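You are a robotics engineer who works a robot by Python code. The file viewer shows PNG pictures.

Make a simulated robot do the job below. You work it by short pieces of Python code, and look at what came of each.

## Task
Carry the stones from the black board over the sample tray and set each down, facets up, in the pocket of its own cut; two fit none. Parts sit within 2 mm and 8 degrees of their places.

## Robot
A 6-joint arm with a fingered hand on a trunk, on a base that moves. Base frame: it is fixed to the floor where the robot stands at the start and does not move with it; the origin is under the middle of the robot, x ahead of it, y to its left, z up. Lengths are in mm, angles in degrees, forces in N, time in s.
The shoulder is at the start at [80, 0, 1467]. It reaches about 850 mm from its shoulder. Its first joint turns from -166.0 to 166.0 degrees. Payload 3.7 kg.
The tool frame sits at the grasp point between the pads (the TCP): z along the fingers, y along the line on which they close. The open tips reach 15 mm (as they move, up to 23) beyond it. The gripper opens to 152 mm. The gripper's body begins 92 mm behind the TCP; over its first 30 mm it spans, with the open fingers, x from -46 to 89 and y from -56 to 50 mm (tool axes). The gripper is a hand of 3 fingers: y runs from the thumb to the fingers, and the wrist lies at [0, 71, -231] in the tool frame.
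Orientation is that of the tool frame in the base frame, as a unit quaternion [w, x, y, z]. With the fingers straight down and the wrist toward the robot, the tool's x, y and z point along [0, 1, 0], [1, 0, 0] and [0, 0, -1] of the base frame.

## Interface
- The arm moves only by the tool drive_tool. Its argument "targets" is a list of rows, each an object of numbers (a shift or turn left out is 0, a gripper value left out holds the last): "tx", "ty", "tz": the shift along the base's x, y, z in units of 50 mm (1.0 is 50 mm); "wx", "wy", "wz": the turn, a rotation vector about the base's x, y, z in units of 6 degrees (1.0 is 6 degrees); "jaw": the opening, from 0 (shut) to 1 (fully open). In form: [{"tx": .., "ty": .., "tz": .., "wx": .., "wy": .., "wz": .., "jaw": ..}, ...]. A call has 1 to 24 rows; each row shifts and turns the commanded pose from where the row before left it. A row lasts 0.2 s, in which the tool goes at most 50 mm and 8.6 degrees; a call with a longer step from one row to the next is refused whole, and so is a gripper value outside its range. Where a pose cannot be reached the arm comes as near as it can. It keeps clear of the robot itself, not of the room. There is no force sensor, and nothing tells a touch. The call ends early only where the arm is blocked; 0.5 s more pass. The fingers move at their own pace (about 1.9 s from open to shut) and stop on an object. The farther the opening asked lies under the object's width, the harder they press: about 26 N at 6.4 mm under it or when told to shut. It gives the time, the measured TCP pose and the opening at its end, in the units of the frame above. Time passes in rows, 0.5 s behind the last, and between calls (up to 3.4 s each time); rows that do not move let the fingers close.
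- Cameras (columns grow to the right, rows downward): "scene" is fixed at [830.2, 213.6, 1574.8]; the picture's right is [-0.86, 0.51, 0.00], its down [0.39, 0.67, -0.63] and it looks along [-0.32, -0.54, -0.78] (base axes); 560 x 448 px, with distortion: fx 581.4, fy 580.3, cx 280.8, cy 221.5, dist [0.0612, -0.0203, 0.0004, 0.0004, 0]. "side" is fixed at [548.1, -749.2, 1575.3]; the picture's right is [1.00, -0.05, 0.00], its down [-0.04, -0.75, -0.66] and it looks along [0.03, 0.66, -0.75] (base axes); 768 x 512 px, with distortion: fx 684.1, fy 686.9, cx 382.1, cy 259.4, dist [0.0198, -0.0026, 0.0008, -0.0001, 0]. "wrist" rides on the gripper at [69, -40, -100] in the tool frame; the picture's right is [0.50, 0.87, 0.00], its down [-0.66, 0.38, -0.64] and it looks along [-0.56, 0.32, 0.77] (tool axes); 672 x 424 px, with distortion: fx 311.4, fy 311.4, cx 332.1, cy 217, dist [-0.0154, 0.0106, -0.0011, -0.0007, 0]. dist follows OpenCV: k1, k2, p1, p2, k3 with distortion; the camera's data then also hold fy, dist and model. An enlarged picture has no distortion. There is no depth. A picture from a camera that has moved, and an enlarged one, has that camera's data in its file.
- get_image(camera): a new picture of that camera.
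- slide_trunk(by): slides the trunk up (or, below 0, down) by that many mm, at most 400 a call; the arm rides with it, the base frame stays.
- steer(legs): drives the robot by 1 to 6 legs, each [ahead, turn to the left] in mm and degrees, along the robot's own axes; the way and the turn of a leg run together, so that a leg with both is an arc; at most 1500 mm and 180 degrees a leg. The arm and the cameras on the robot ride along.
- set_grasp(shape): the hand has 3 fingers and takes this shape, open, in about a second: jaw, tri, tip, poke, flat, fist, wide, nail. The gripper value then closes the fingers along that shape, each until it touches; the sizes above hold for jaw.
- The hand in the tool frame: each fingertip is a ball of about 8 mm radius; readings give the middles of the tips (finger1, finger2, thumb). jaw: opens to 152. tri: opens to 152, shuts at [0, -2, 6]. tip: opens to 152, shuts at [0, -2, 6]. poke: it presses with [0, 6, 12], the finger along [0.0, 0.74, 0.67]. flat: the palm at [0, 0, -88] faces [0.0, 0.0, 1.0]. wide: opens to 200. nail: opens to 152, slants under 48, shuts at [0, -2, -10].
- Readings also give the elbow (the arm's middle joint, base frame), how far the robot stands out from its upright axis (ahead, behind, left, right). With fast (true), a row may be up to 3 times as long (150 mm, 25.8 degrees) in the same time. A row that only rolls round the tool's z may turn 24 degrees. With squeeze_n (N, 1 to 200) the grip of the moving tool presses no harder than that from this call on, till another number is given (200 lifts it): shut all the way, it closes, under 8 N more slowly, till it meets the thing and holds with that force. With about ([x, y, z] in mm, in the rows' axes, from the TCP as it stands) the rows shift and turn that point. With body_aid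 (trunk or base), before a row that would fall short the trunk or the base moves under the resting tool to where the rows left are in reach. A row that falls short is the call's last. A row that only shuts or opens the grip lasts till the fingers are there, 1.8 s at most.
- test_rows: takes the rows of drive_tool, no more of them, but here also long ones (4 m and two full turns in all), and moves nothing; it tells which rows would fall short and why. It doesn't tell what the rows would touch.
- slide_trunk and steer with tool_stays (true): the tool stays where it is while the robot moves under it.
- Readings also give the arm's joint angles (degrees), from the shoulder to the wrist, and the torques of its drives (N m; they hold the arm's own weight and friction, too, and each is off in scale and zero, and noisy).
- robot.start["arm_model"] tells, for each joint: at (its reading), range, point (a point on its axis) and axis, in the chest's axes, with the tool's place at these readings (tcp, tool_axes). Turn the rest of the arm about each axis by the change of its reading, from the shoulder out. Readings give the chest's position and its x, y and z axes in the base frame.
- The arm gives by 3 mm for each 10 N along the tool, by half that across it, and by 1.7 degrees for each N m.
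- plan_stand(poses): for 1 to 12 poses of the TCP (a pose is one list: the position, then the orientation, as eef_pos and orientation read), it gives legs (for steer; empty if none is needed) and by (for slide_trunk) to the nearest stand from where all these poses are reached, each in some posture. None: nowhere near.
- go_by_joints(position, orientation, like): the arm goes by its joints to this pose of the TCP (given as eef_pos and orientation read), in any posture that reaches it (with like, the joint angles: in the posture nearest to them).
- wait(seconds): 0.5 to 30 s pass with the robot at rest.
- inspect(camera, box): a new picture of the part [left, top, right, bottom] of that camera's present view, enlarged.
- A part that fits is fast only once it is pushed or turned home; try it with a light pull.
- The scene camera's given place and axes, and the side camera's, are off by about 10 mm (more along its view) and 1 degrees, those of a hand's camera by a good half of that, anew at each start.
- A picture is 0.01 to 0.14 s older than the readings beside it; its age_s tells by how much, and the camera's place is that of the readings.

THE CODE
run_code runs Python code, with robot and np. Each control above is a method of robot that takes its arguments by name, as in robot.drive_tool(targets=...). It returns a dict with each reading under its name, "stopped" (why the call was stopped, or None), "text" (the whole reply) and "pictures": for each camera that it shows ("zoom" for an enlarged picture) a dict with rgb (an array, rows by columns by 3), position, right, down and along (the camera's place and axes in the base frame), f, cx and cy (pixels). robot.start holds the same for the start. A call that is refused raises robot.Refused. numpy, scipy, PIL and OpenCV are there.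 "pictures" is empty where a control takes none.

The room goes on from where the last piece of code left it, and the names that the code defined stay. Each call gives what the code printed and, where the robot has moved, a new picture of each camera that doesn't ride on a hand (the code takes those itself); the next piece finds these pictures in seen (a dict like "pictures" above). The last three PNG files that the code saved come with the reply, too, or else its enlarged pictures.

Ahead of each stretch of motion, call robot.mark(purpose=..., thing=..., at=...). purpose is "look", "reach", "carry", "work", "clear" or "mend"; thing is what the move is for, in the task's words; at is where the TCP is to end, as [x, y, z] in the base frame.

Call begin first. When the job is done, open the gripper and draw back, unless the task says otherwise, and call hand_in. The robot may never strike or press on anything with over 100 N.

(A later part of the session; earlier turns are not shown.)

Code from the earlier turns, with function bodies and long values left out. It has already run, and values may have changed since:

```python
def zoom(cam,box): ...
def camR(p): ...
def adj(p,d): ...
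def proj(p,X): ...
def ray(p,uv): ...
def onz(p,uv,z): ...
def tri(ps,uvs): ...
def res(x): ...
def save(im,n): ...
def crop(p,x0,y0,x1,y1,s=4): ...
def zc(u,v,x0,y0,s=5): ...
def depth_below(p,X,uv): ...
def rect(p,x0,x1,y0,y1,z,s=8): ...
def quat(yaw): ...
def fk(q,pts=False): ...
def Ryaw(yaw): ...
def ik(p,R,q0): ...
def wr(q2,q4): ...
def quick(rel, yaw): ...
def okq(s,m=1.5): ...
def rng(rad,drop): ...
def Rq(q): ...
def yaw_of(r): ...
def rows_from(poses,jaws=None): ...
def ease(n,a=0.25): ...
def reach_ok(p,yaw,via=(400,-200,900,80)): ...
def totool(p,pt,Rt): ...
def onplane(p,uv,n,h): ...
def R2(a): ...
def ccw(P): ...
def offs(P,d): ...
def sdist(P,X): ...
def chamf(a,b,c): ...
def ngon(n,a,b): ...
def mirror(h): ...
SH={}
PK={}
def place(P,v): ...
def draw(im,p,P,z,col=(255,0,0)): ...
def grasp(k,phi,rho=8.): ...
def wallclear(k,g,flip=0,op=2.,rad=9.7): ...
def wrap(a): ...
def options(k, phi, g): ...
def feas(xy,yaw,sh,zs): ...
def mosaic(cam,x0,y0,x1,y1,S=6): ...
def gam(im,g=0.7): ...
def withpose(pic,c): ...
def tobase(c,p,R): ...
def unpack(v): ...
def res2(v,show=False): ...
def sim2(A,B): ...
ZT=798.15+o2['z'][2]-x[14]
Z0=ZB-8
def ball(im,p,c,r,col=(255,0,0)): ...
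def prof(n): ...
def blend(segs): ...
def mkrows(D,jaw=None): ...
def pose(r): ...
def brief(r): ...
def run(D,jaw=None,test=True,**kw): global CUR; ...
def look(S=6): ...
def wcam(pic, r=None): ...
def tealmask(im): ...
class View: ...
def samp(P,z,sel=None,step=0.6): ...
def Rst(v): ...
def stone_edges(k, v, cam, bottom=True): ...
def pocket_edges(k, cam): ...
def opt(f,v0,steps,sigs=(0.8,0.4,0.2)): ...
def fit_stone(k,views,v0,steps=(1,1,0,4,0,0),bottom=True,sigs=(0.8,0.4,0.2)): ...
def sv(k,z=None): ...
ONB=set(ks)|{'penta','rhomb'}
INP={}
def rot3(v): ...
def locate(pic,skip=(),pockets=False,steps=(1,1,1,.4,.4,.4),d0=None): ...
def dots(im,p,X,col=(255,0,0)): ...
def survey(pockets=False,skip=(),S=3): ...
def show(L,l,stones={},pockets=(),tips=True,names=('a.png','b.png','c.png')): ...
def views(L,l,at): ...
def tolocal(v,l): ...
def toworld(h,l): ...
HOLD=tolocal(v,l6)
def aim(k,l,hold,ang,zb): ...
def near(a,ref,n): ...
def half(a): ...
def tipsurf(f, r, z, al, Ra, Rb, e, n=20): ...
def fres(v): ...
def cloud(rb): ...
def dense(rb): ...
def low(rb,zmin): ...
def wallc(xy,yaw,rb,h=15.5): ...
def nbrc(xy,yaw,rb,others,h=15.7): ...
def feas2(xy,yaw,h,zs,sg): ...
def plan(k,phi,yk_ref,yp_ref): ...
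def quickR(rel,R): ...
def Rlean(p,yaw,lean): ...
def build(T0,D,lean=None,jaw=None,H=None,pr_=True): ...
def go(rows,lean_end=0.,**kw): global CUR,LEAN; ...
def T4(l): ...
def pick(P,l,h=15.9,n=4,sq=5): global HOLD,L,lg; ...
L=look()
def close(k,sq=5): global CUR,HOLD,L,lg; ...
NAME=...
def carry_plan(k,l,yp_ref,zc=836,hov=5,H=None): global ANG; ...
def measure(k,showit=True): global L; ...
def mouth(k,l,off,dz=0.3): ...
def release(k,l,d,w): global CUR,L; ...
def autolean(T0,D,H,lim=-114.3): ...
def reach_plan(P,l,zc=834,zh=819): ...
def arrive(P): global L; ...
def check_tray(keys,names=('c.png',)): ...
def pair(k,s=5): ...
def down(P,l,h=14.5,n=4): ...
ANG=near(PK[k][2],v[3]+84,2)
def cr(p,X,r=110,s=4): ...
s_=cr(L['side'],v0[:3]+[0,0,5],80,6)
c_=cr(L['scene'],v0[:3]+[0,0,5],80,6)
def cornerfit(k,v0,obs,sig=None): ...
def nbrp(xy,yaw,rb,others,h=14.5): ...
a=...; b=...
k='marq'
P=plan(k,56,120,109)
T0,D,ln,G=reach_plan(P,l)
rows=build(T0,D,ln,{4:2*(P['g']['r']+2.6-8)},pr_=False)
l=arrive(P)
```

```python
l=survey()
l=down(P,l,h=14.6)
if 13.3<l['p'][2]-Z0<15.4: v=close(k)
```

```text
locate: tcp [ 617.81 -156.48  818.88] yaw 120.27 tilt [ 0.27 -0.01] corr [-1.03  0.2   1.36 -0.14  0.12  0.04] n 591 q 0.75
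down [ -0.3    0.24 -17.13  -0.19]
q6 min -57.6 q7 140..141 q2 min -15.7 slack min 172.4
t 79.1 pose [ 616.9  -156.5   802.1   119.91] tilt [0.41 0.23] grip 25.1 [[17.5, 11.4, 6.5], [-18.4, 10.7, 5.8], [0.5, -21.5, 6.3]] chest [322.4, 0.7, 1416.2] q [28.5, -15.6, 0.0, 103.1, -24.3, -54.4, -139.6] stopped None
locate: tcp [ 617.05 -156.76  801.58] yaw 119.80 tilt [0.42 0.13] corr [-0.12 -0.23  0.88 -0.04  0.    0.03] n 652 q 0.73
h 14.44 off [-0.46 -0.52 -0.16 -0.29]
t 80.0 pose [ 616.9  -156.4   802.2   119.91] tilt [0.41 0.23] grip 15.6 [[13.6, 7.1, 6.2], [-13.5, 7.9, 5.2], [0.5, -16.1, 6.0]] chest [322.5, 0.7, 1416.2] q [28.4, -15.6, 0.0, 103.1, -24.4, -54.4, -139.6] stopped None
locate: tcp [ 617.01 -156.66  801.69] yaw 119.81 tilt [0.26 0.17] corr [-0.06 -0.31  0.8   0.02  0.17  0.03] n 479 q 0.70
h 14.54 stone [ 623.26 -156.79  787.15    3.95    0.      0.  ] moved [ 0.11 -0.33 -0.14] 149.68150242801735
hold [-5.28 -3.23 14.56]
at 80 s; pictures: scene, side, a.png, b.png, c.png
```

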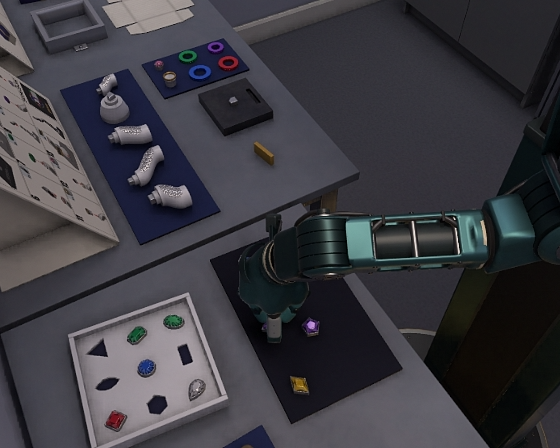

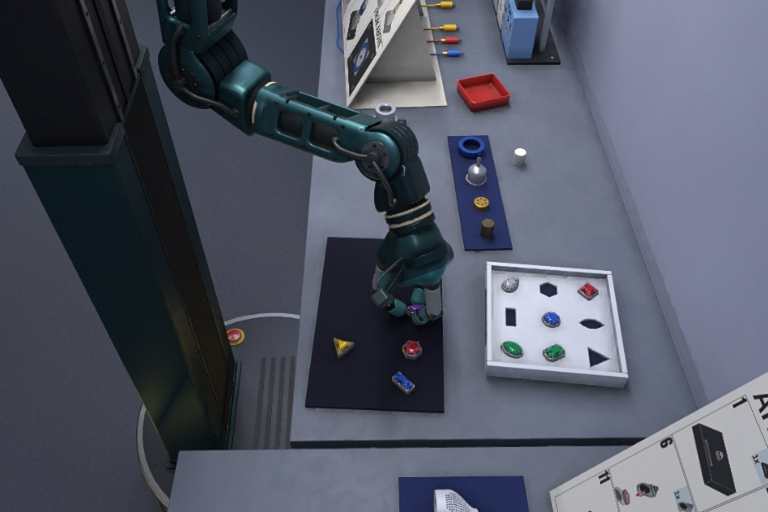

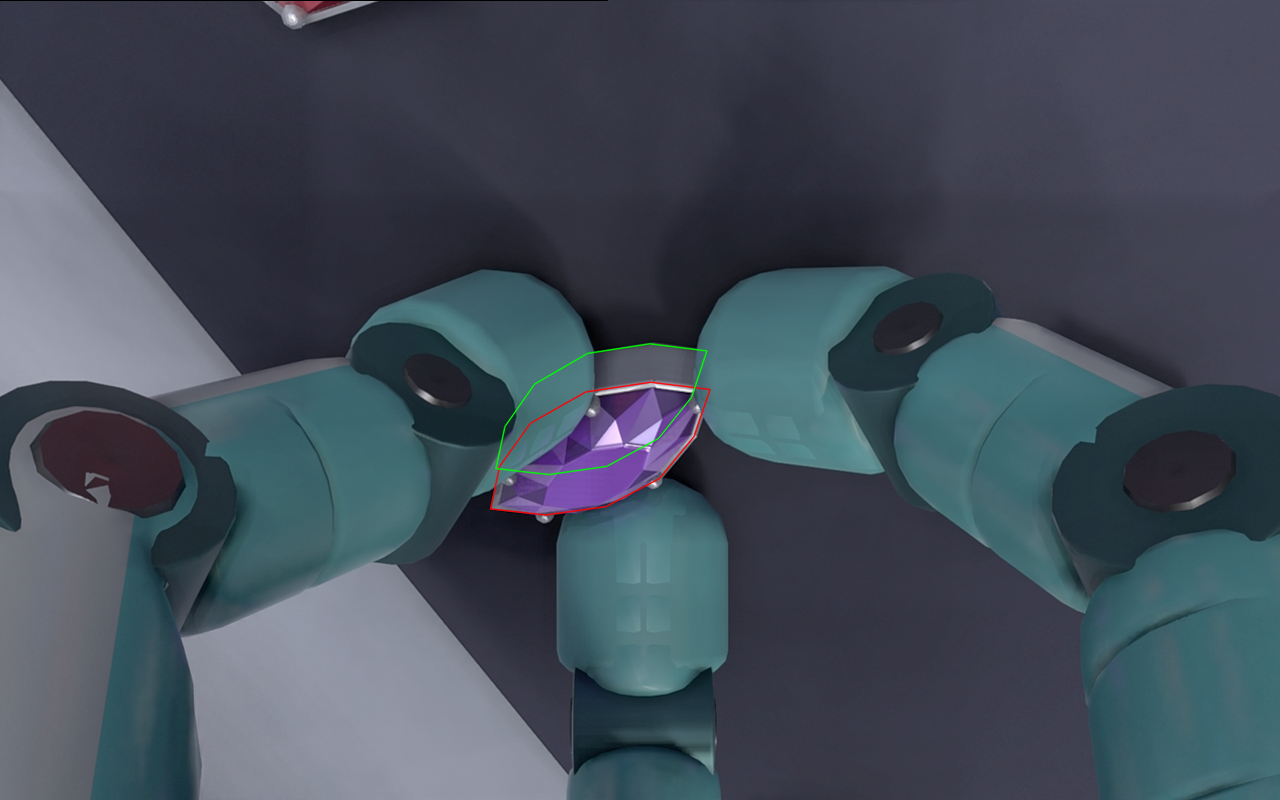

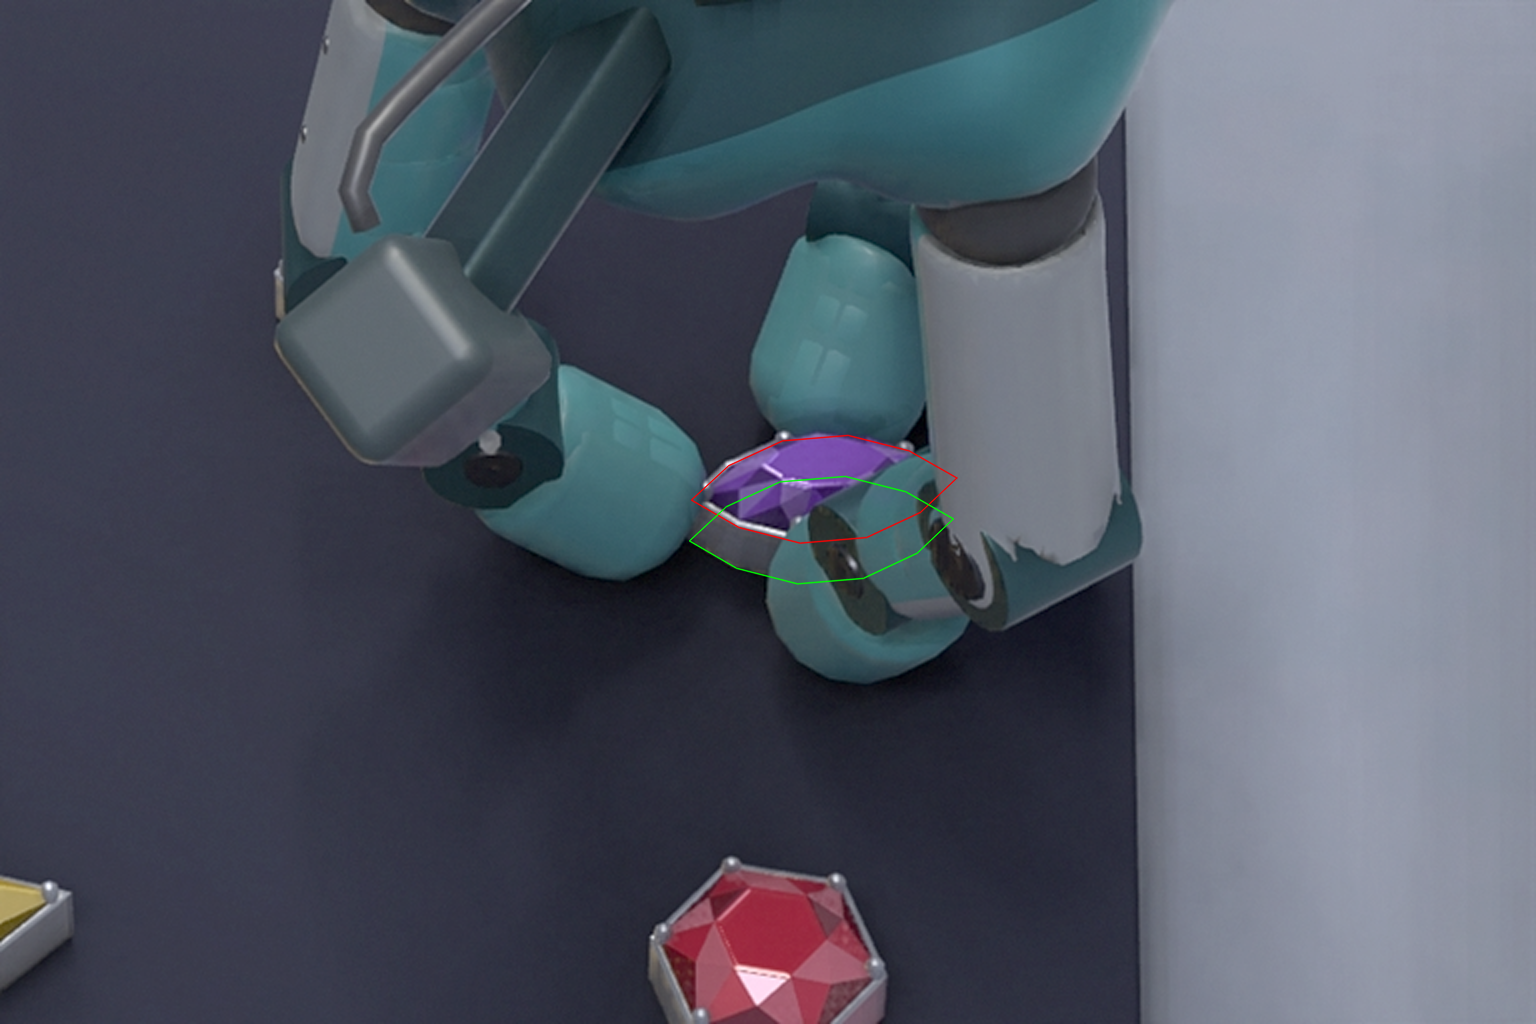

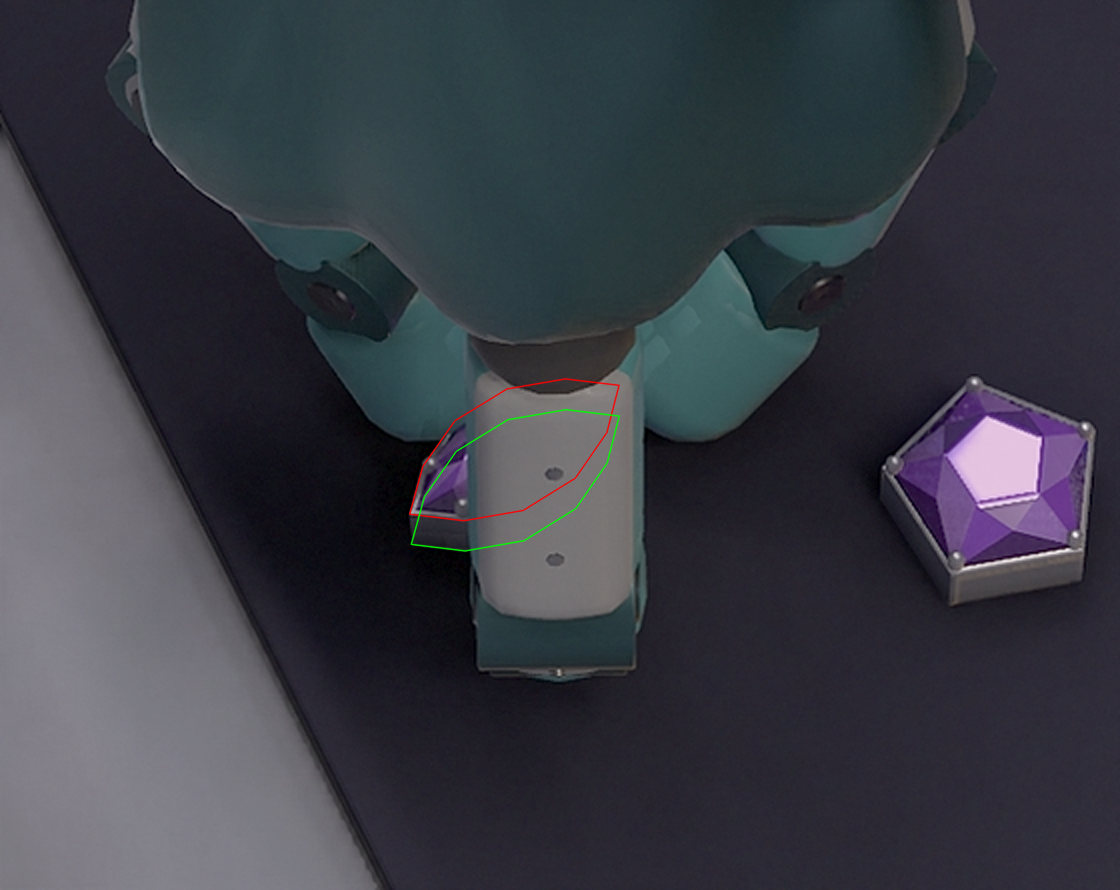

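```python
T0,D,ln,G=carry_plan(k,lg,109); rows=build(T0,D,ln,pr_=False); assert ln[0]<0.5
ONB.discard(k); robot.mark(purpose='carry',thing=NAME[k],at=[float(G[0]),float(G[1]),812.]); go(rows,ln[-1]); l,v0,v,vw=measure(k)
```

```text
goal [ 859.06 -190.61  817.19  108.39] wall [42.15  9.18 14.2 ] lean max 0.0 end 0.0 15
q6 min -67.8 q7 109..141 q2 min -15.7 slack min 24.1
t 83.5 pose [ 860.6  -190.2   817.7   108.19] tilt [0. 0.] grip 16.0 [[13.0, 7.9, 5.8], [-13.5, 7.9, 5.2], [0.5, -16.1, 6.0]] chest [322.5, 0.6, 1416.2] q [15.9, 30.8, 0.0, 46.1, -38.7, -58.4, -108.7] stopped None
locate: tcp [ 859.89 -189.56  816.5 ] yaw 108.33 tilt [-0.37 -0.14] corr [-0.59  0.52  0.59 -0.21  0.41  0.19] n 1079 q 0.64
off pocket: by hold [ 0.66  0.97  4.25 -0.06] by 3 cams [2.39 0.56 3.03 2.14] wrist [1.27 0.19 4.25 1.03] tilt [-0.25  0.66]
at 83 s; pictures: scene, side, a.png, b.png, c.png
```

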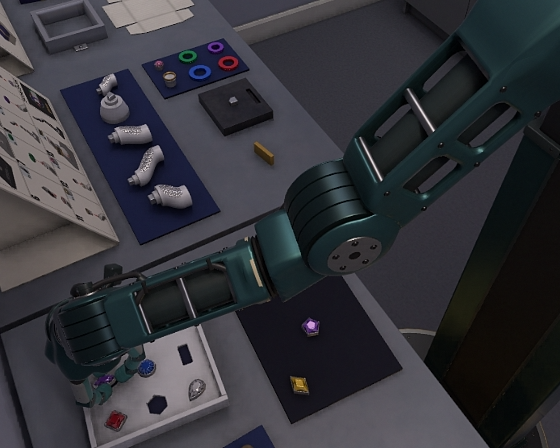

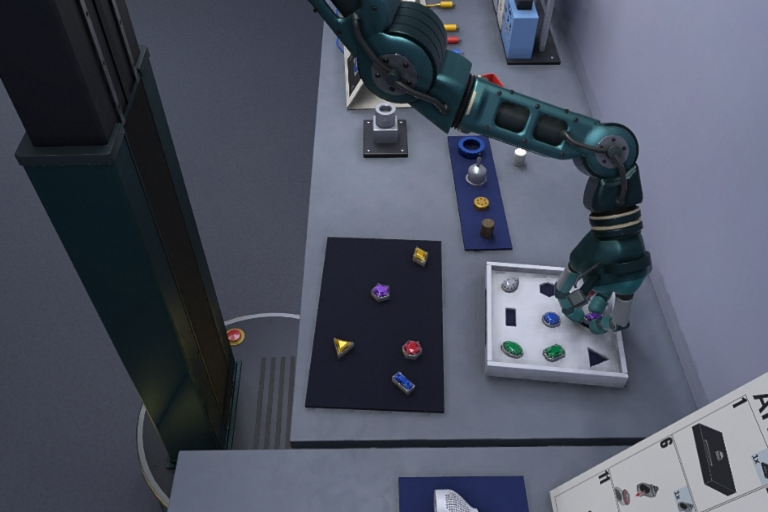

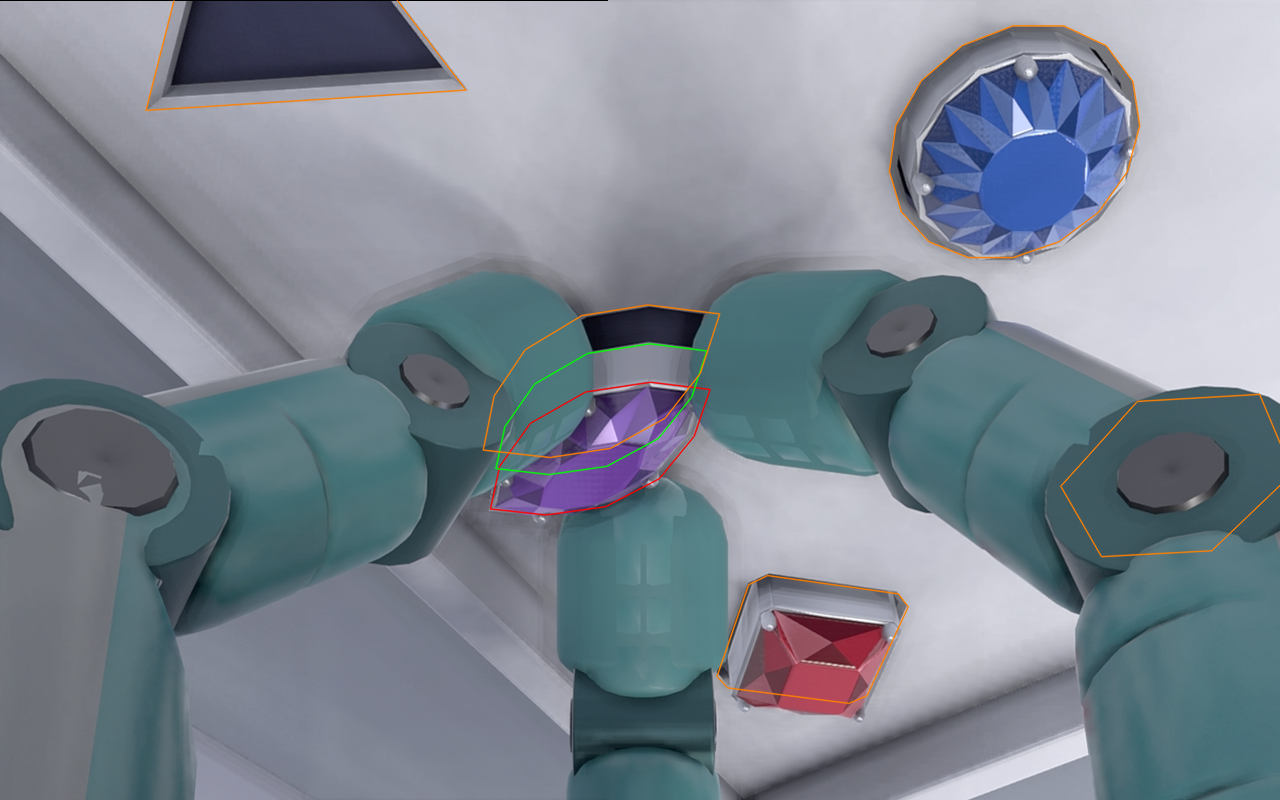

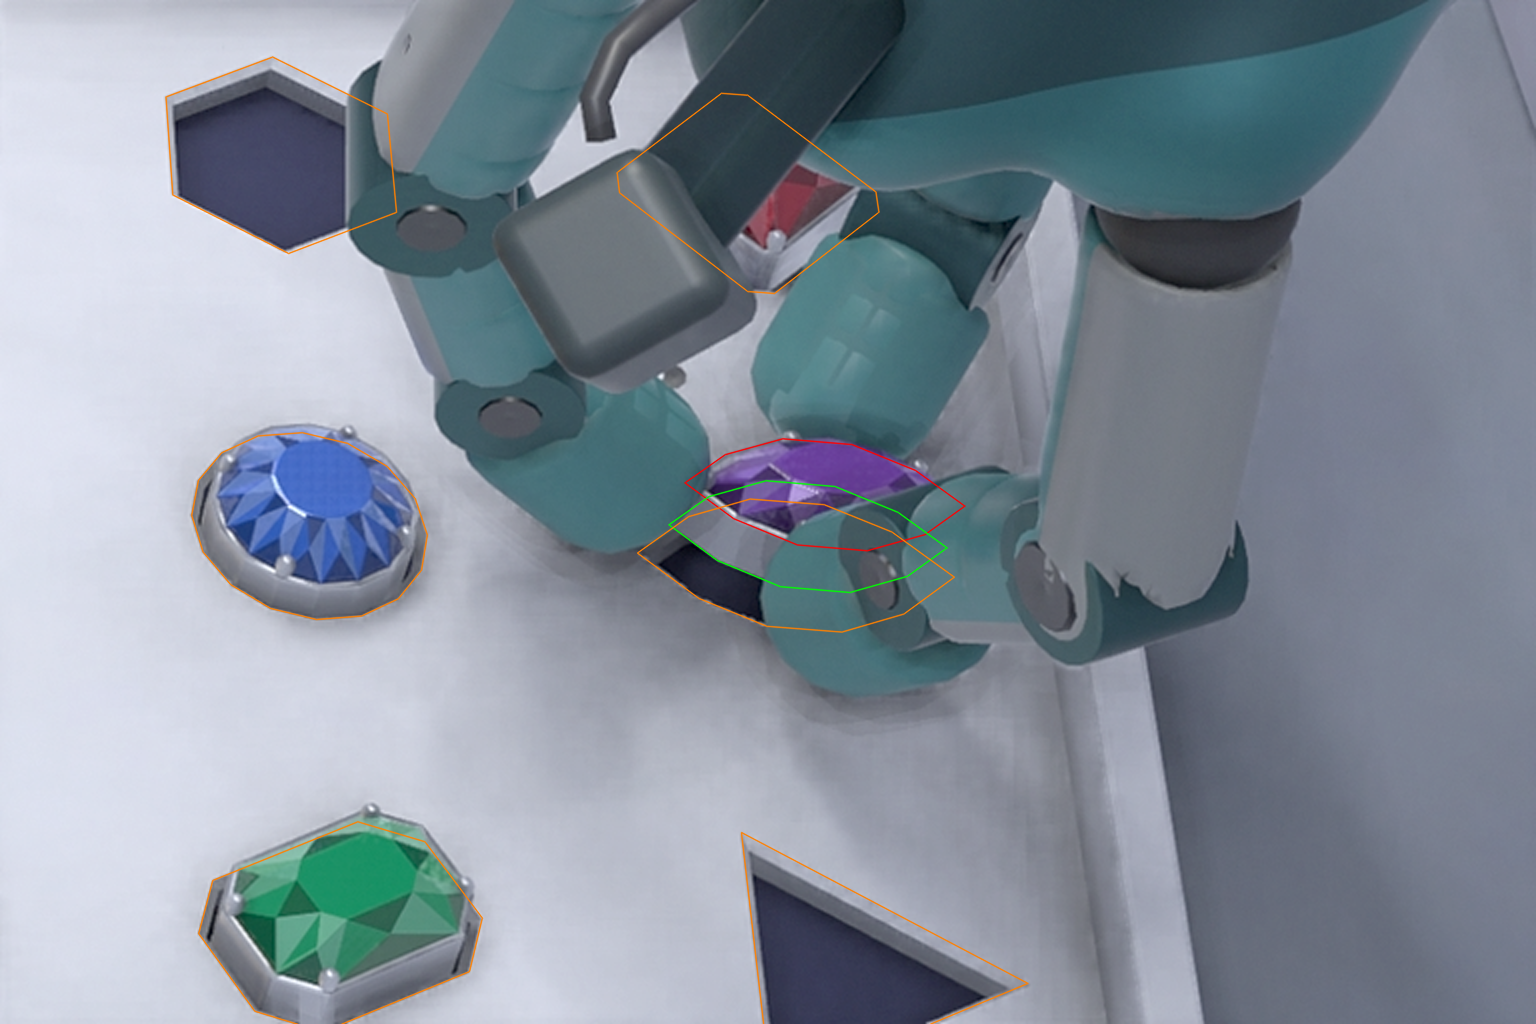

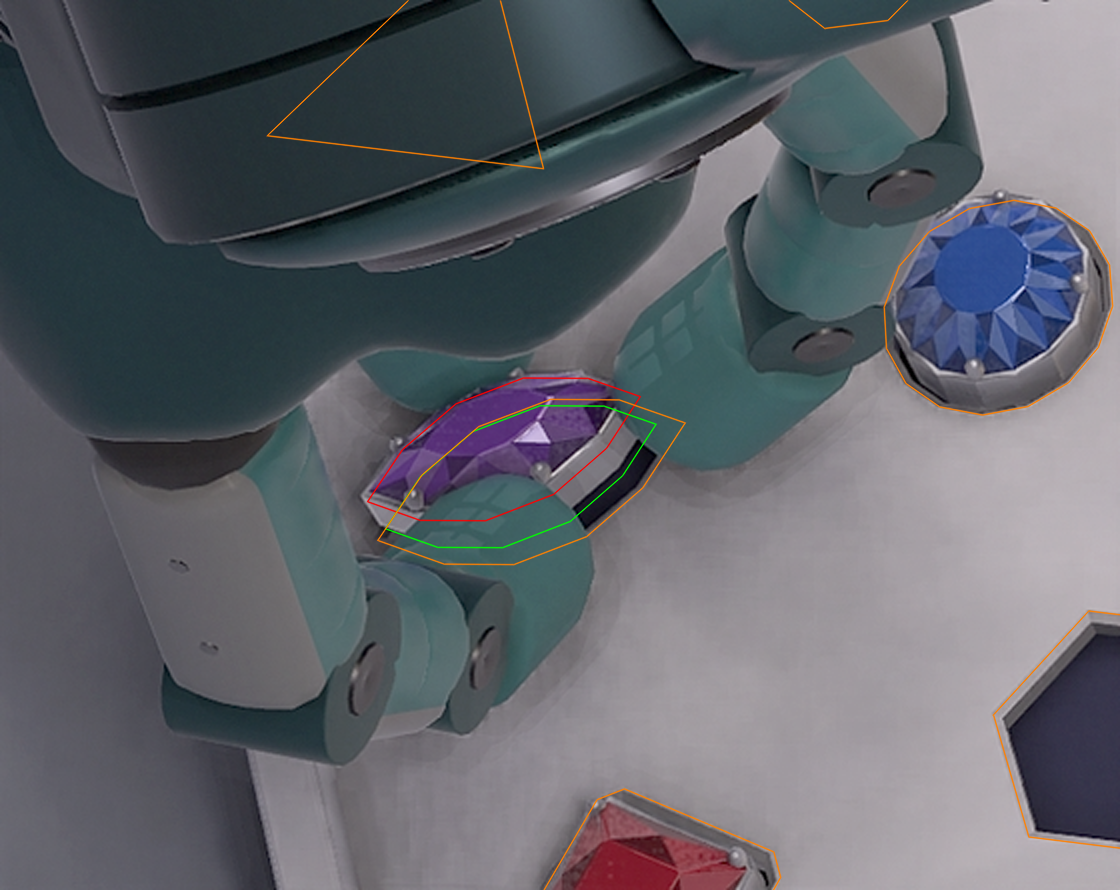

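```python
def crops(v0):
    global a,b,s_,c_
    a=cr(withpose(lg['M'],lg['cam']),toworld(HOLD,lg)[:3]+[0,0,5],110,4);b=cr(withpose(l['M'],l['cam']),v0[:3]+[0,0,5],110,4)
    save(np.hstack([gam(a['rgb']),gam(b['rgb'])]),'a.png')
    s_=cr(L['side'],v0[:3]+[0,0,5],96,5);c_=cr(L['scene'],v0[:3]+[0,0,5],96,5)
    save(np.hstack([gam(s_['rgb']),gam(c_['rgb'])]),'b.png')
crops(v0)
```

```text
at 83 s; pictures: a.png, b.png
```

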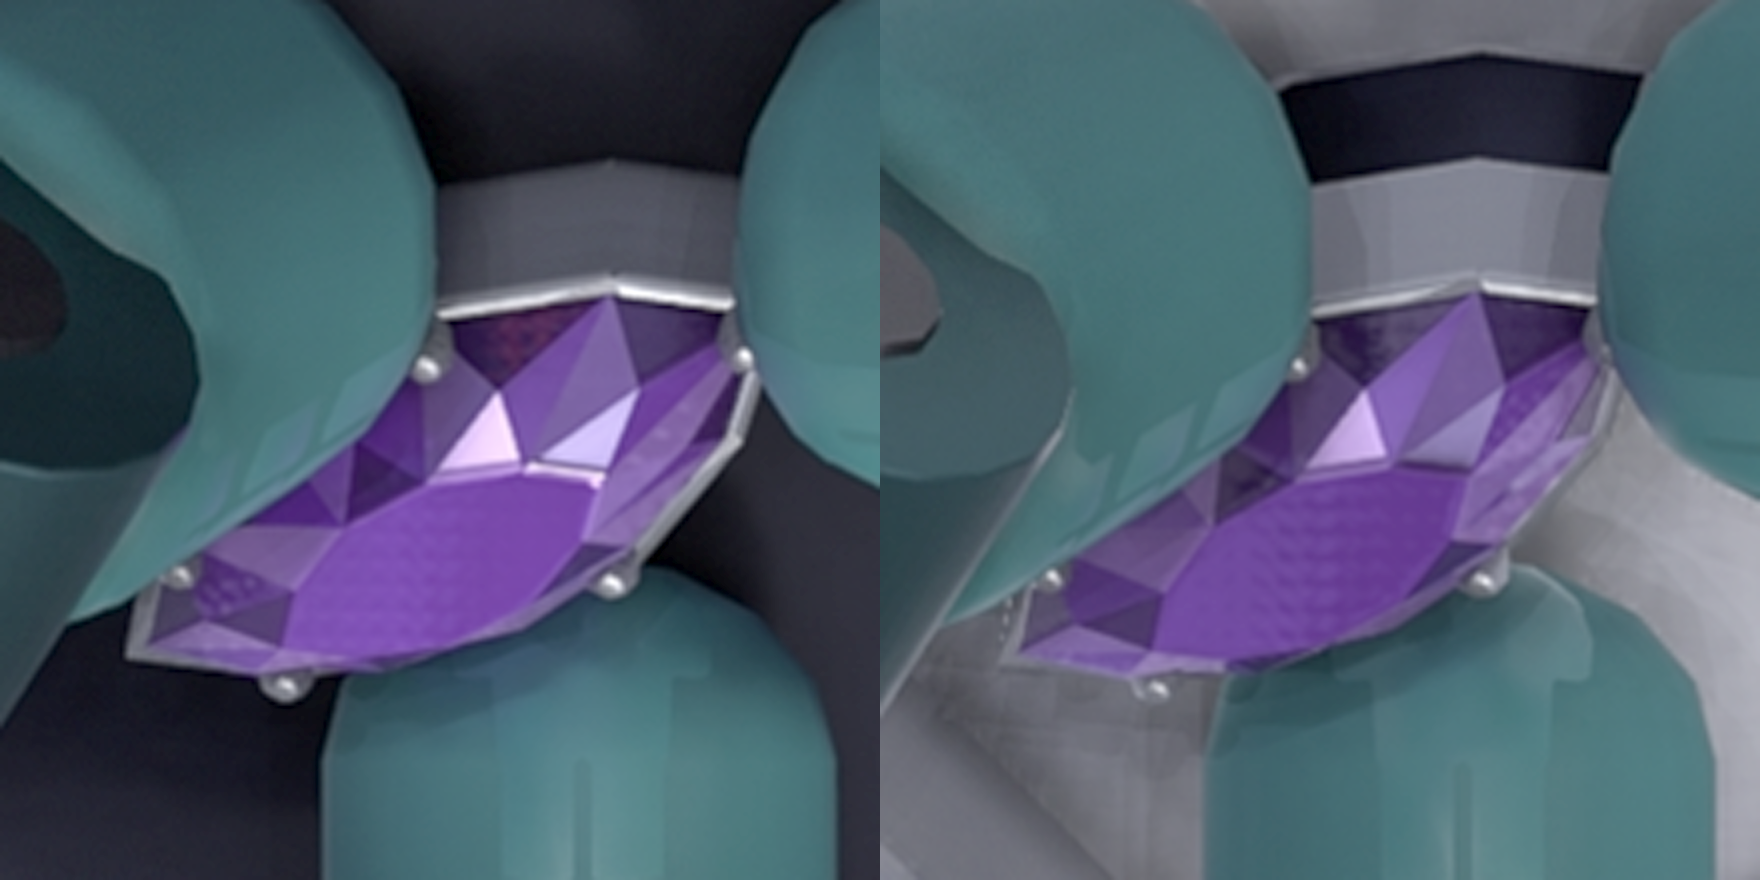

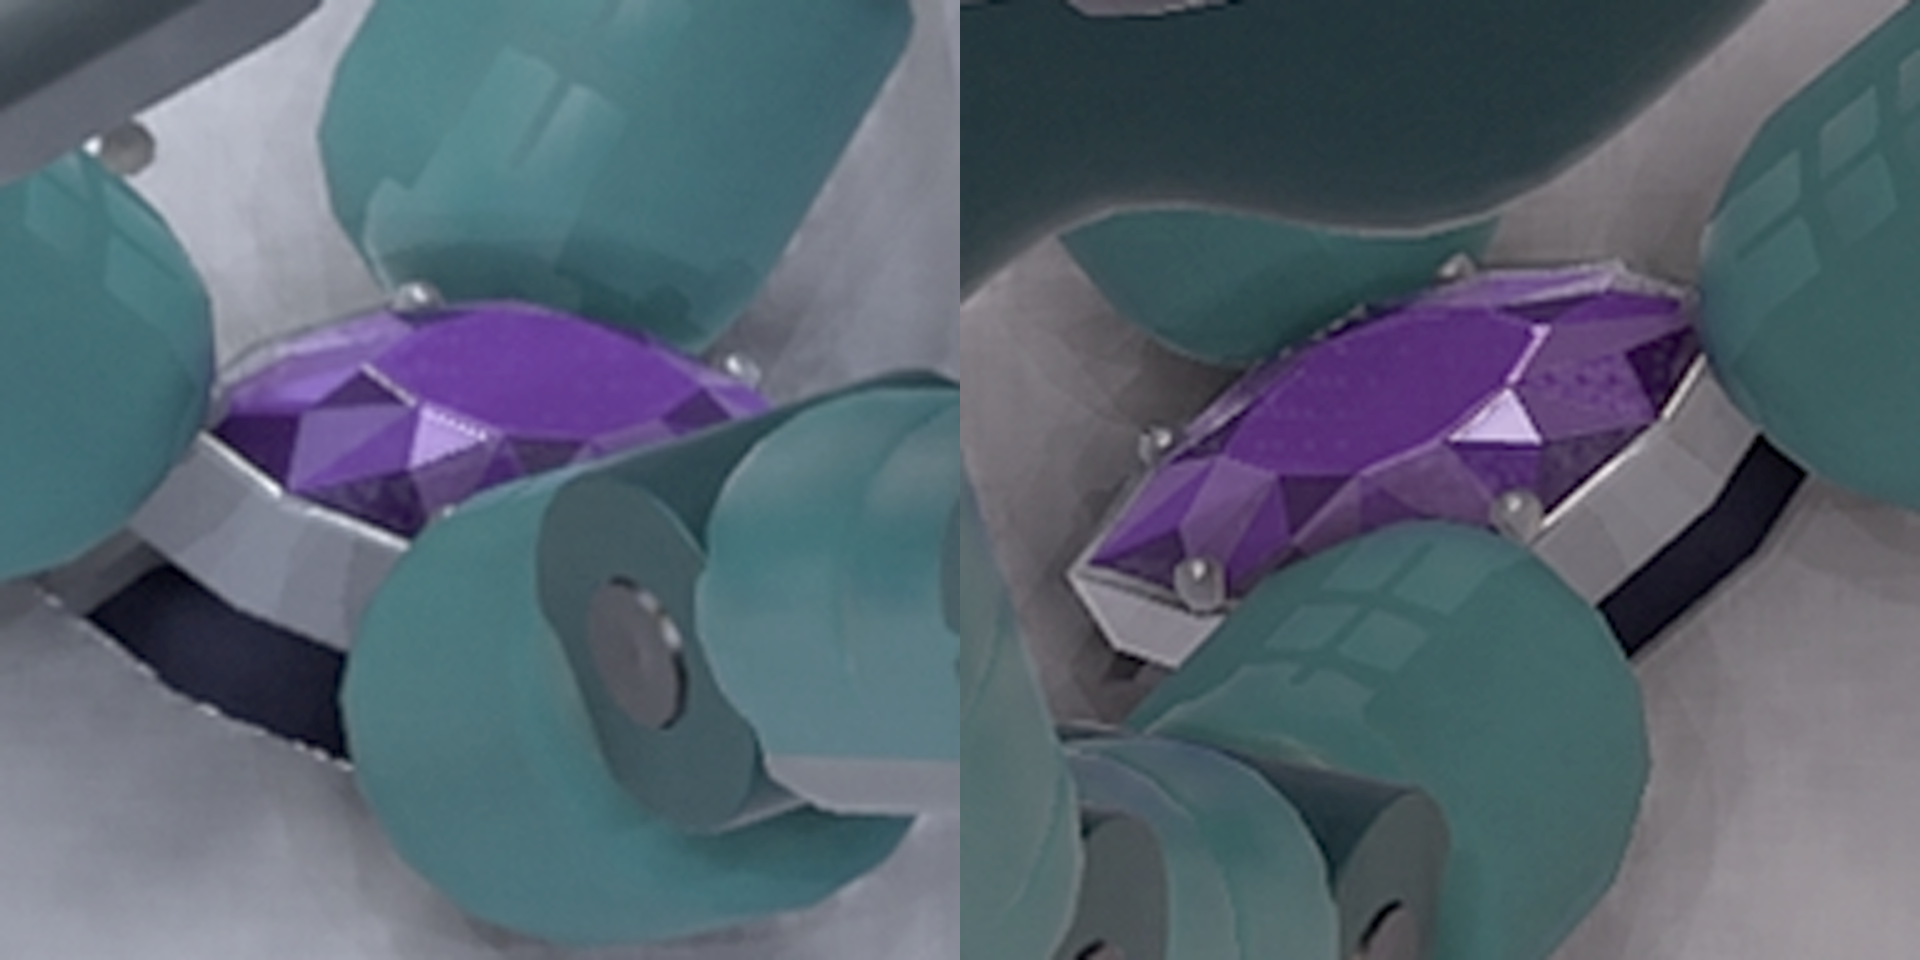

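```python
tg=np.r_[PK[k][:2],ZT,ANG,0,0]
obs=[(b,(598,157),0),(b,(599,272),1),(b,(120,664),1),(b,(728,443),1),(s_,(232,606),0),(s_,(275,500),1),(c_,(106,574),1),(c_,(153,650),0),(c_,(708,430),1),(c_,(755,512),0),(c_,(660,258),1)]
vt=cornerfit(k,v0,obs);print(vt-tg, v0-tg)
```

```text
idx [np.int64(6), np.int64(16), np.int64(10), np.int64(14), np.int64(6), np.int64(16), np.int64(10), np.int64(0), np.int64(14), np.int64(4), np.int64(16)] res [-0.13  0.38 -0.26  0.11 -0.27  0.08 -0.08  0.03  0.32 -0.08  0.22  0.31  0.46 -0.12  0.41 -0.15  0.23  0.14 -0.06 -0.15  0.33  0.24]
[ 0.71  0.73  5.09  0.41  2.45 -0.02] [ 0.66  0.97  4.25 -0.06 -0.25  0.66]
at 83 s; pictures: none, as the robot has not moved
```

```python
l,v0,v,vw=mouth(k,l,[0.95,0.7,4.25,0.4],dz=0.4)
```

```text
move [-0.95 -0.7  -3.85 -0.4 ]
q6 min -58.0 q7 107..108 q2 min 31.1 slack min 21.0
t 84.6 pose [ 859.7  -190.6   812.7   108.19] tilt [0. 0.] grip 16.6 [[14.1, 8.5, 6.0], [-13.5, 7.9, 5.2], [0.5, -16.1, 6.0]] chest [322.5, 0.6, 1416.2] q [16.0, 31.1, 0.0, 44.6, -39.1, -57.4, -107.9] stopped None
locate: tcp [ 858.87 -190.69  812.27] yaw 108.34 tilt [-0.41 -0.13] corr [-0.26  1.2  -0.11 -0.16  0.46  0.14] n 1103 q 0.64
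off pocket: by hold [-0.38 -0.15  0.02 -0.05] by 3 cams [ 1.19 -0.71 -0.76  0.61] wrist [ 0.11 -0.74  0.02  0.27] tilt [-0.24  0.7 ]
moved [-1.03 -1.13 -4.22  0.01]
at 85 s; pictures: scene, side, a.png, b.png, c.png
```

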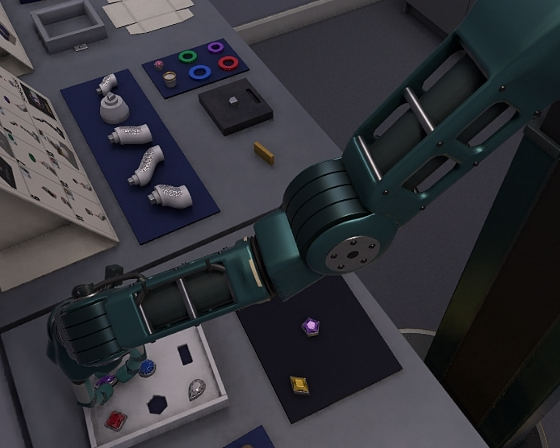

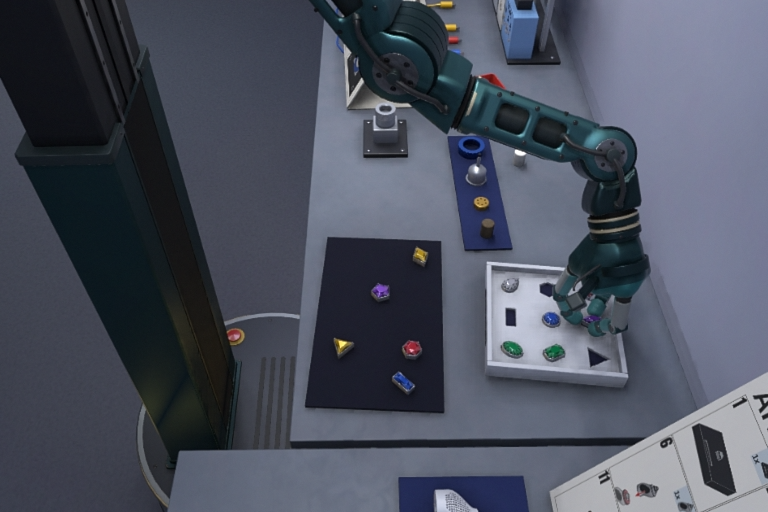

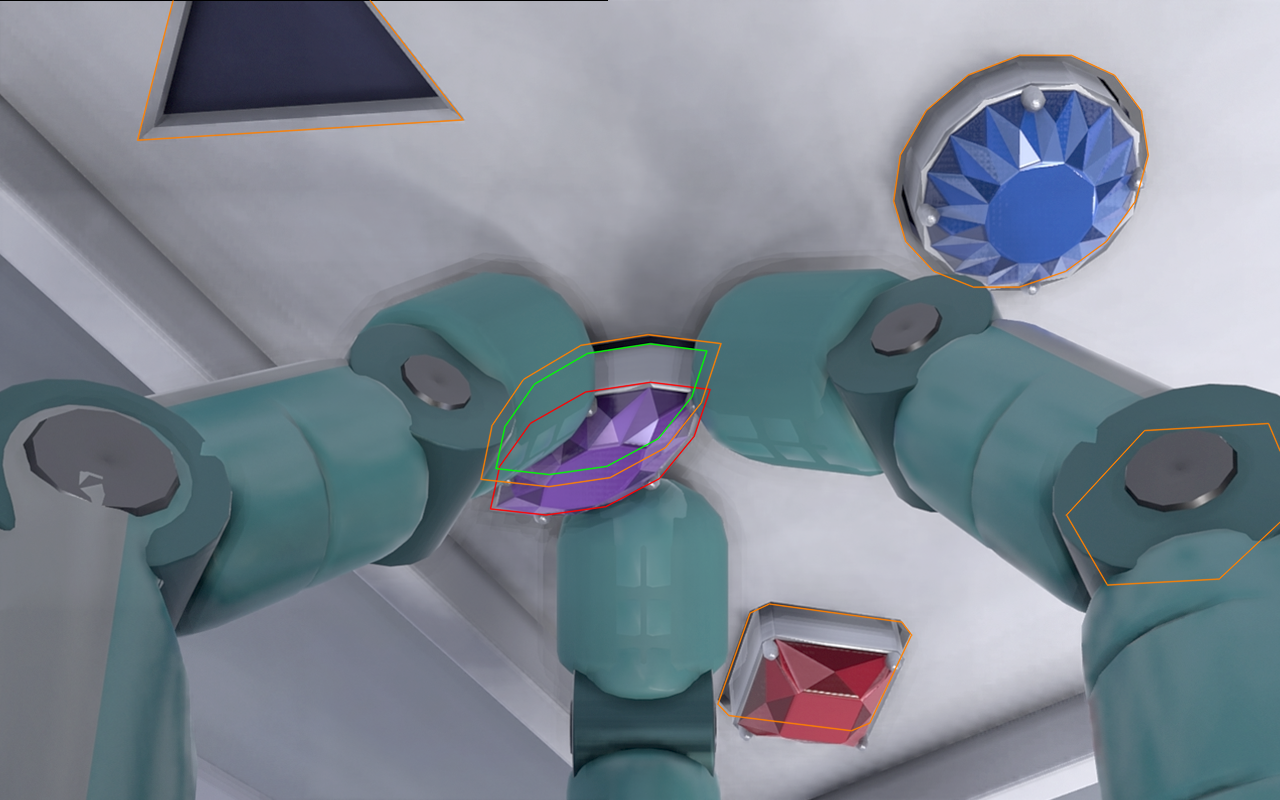

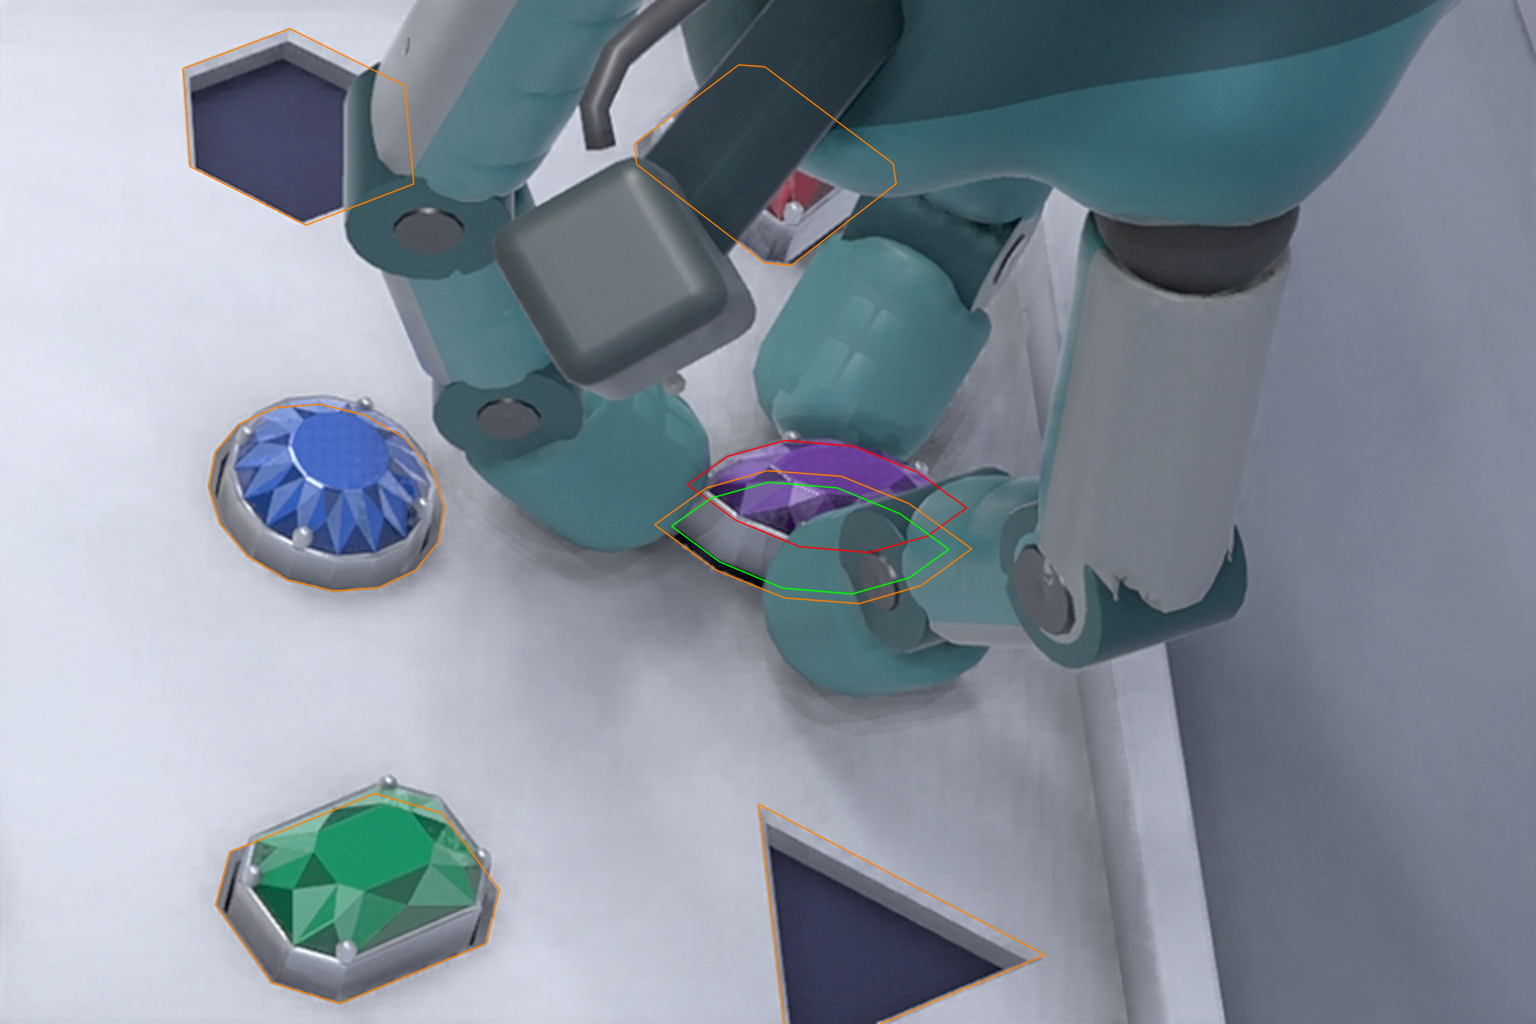

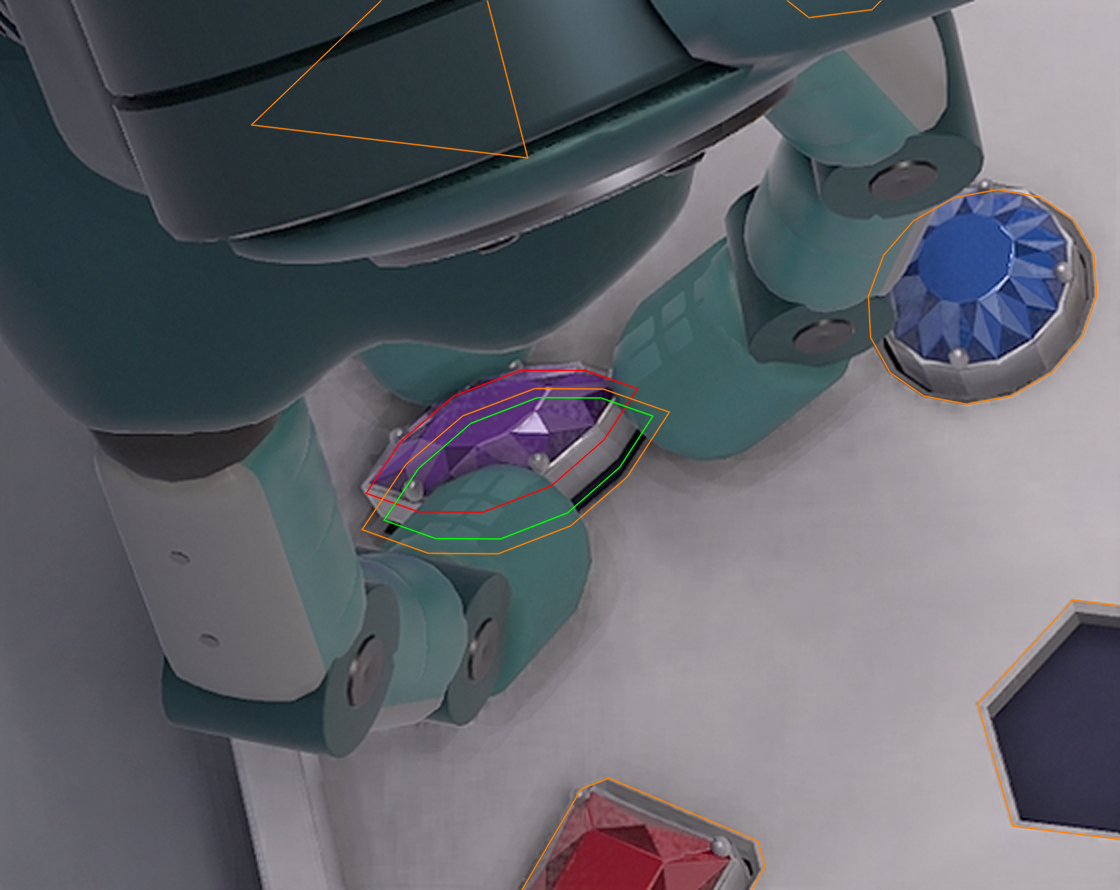

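```python
l=release(k,l,[0.1,0.25,-0.6,-0.2],2*(P['g']['r']-8)+1.5)
```

```text
t 85.9 pose [ 857.9  -190.    812.3   107.83] tilt [0. 0.] grip 19.6 [[15.0, 9.0, 5.1], [-15.4, 9.2, 6.4], [0.2, -17.7, 6.1]] chest [322.5, 0.7, 1416.2] q [16.0, 31.0, 0.0, 44.7, -39.2, -57.7, -107.4] stopped None
locate: tcp [ 857.76 -190.24  811.89] yaw 107.84 tilt [-0.46 -0.12] corr [-0.43 -0.36  0.04 -0.27  0.45  0.18] n 1070 q 0.63
stone off seat [-0.41 -0.48  2.19  1.71 -3.81  0.8 ] 103.29073441135627 hand moved [-1.1   0.45 -0.38 -0.5 ]
at 86 s; pictures: scene, side, a.png, b.png, c.png
```

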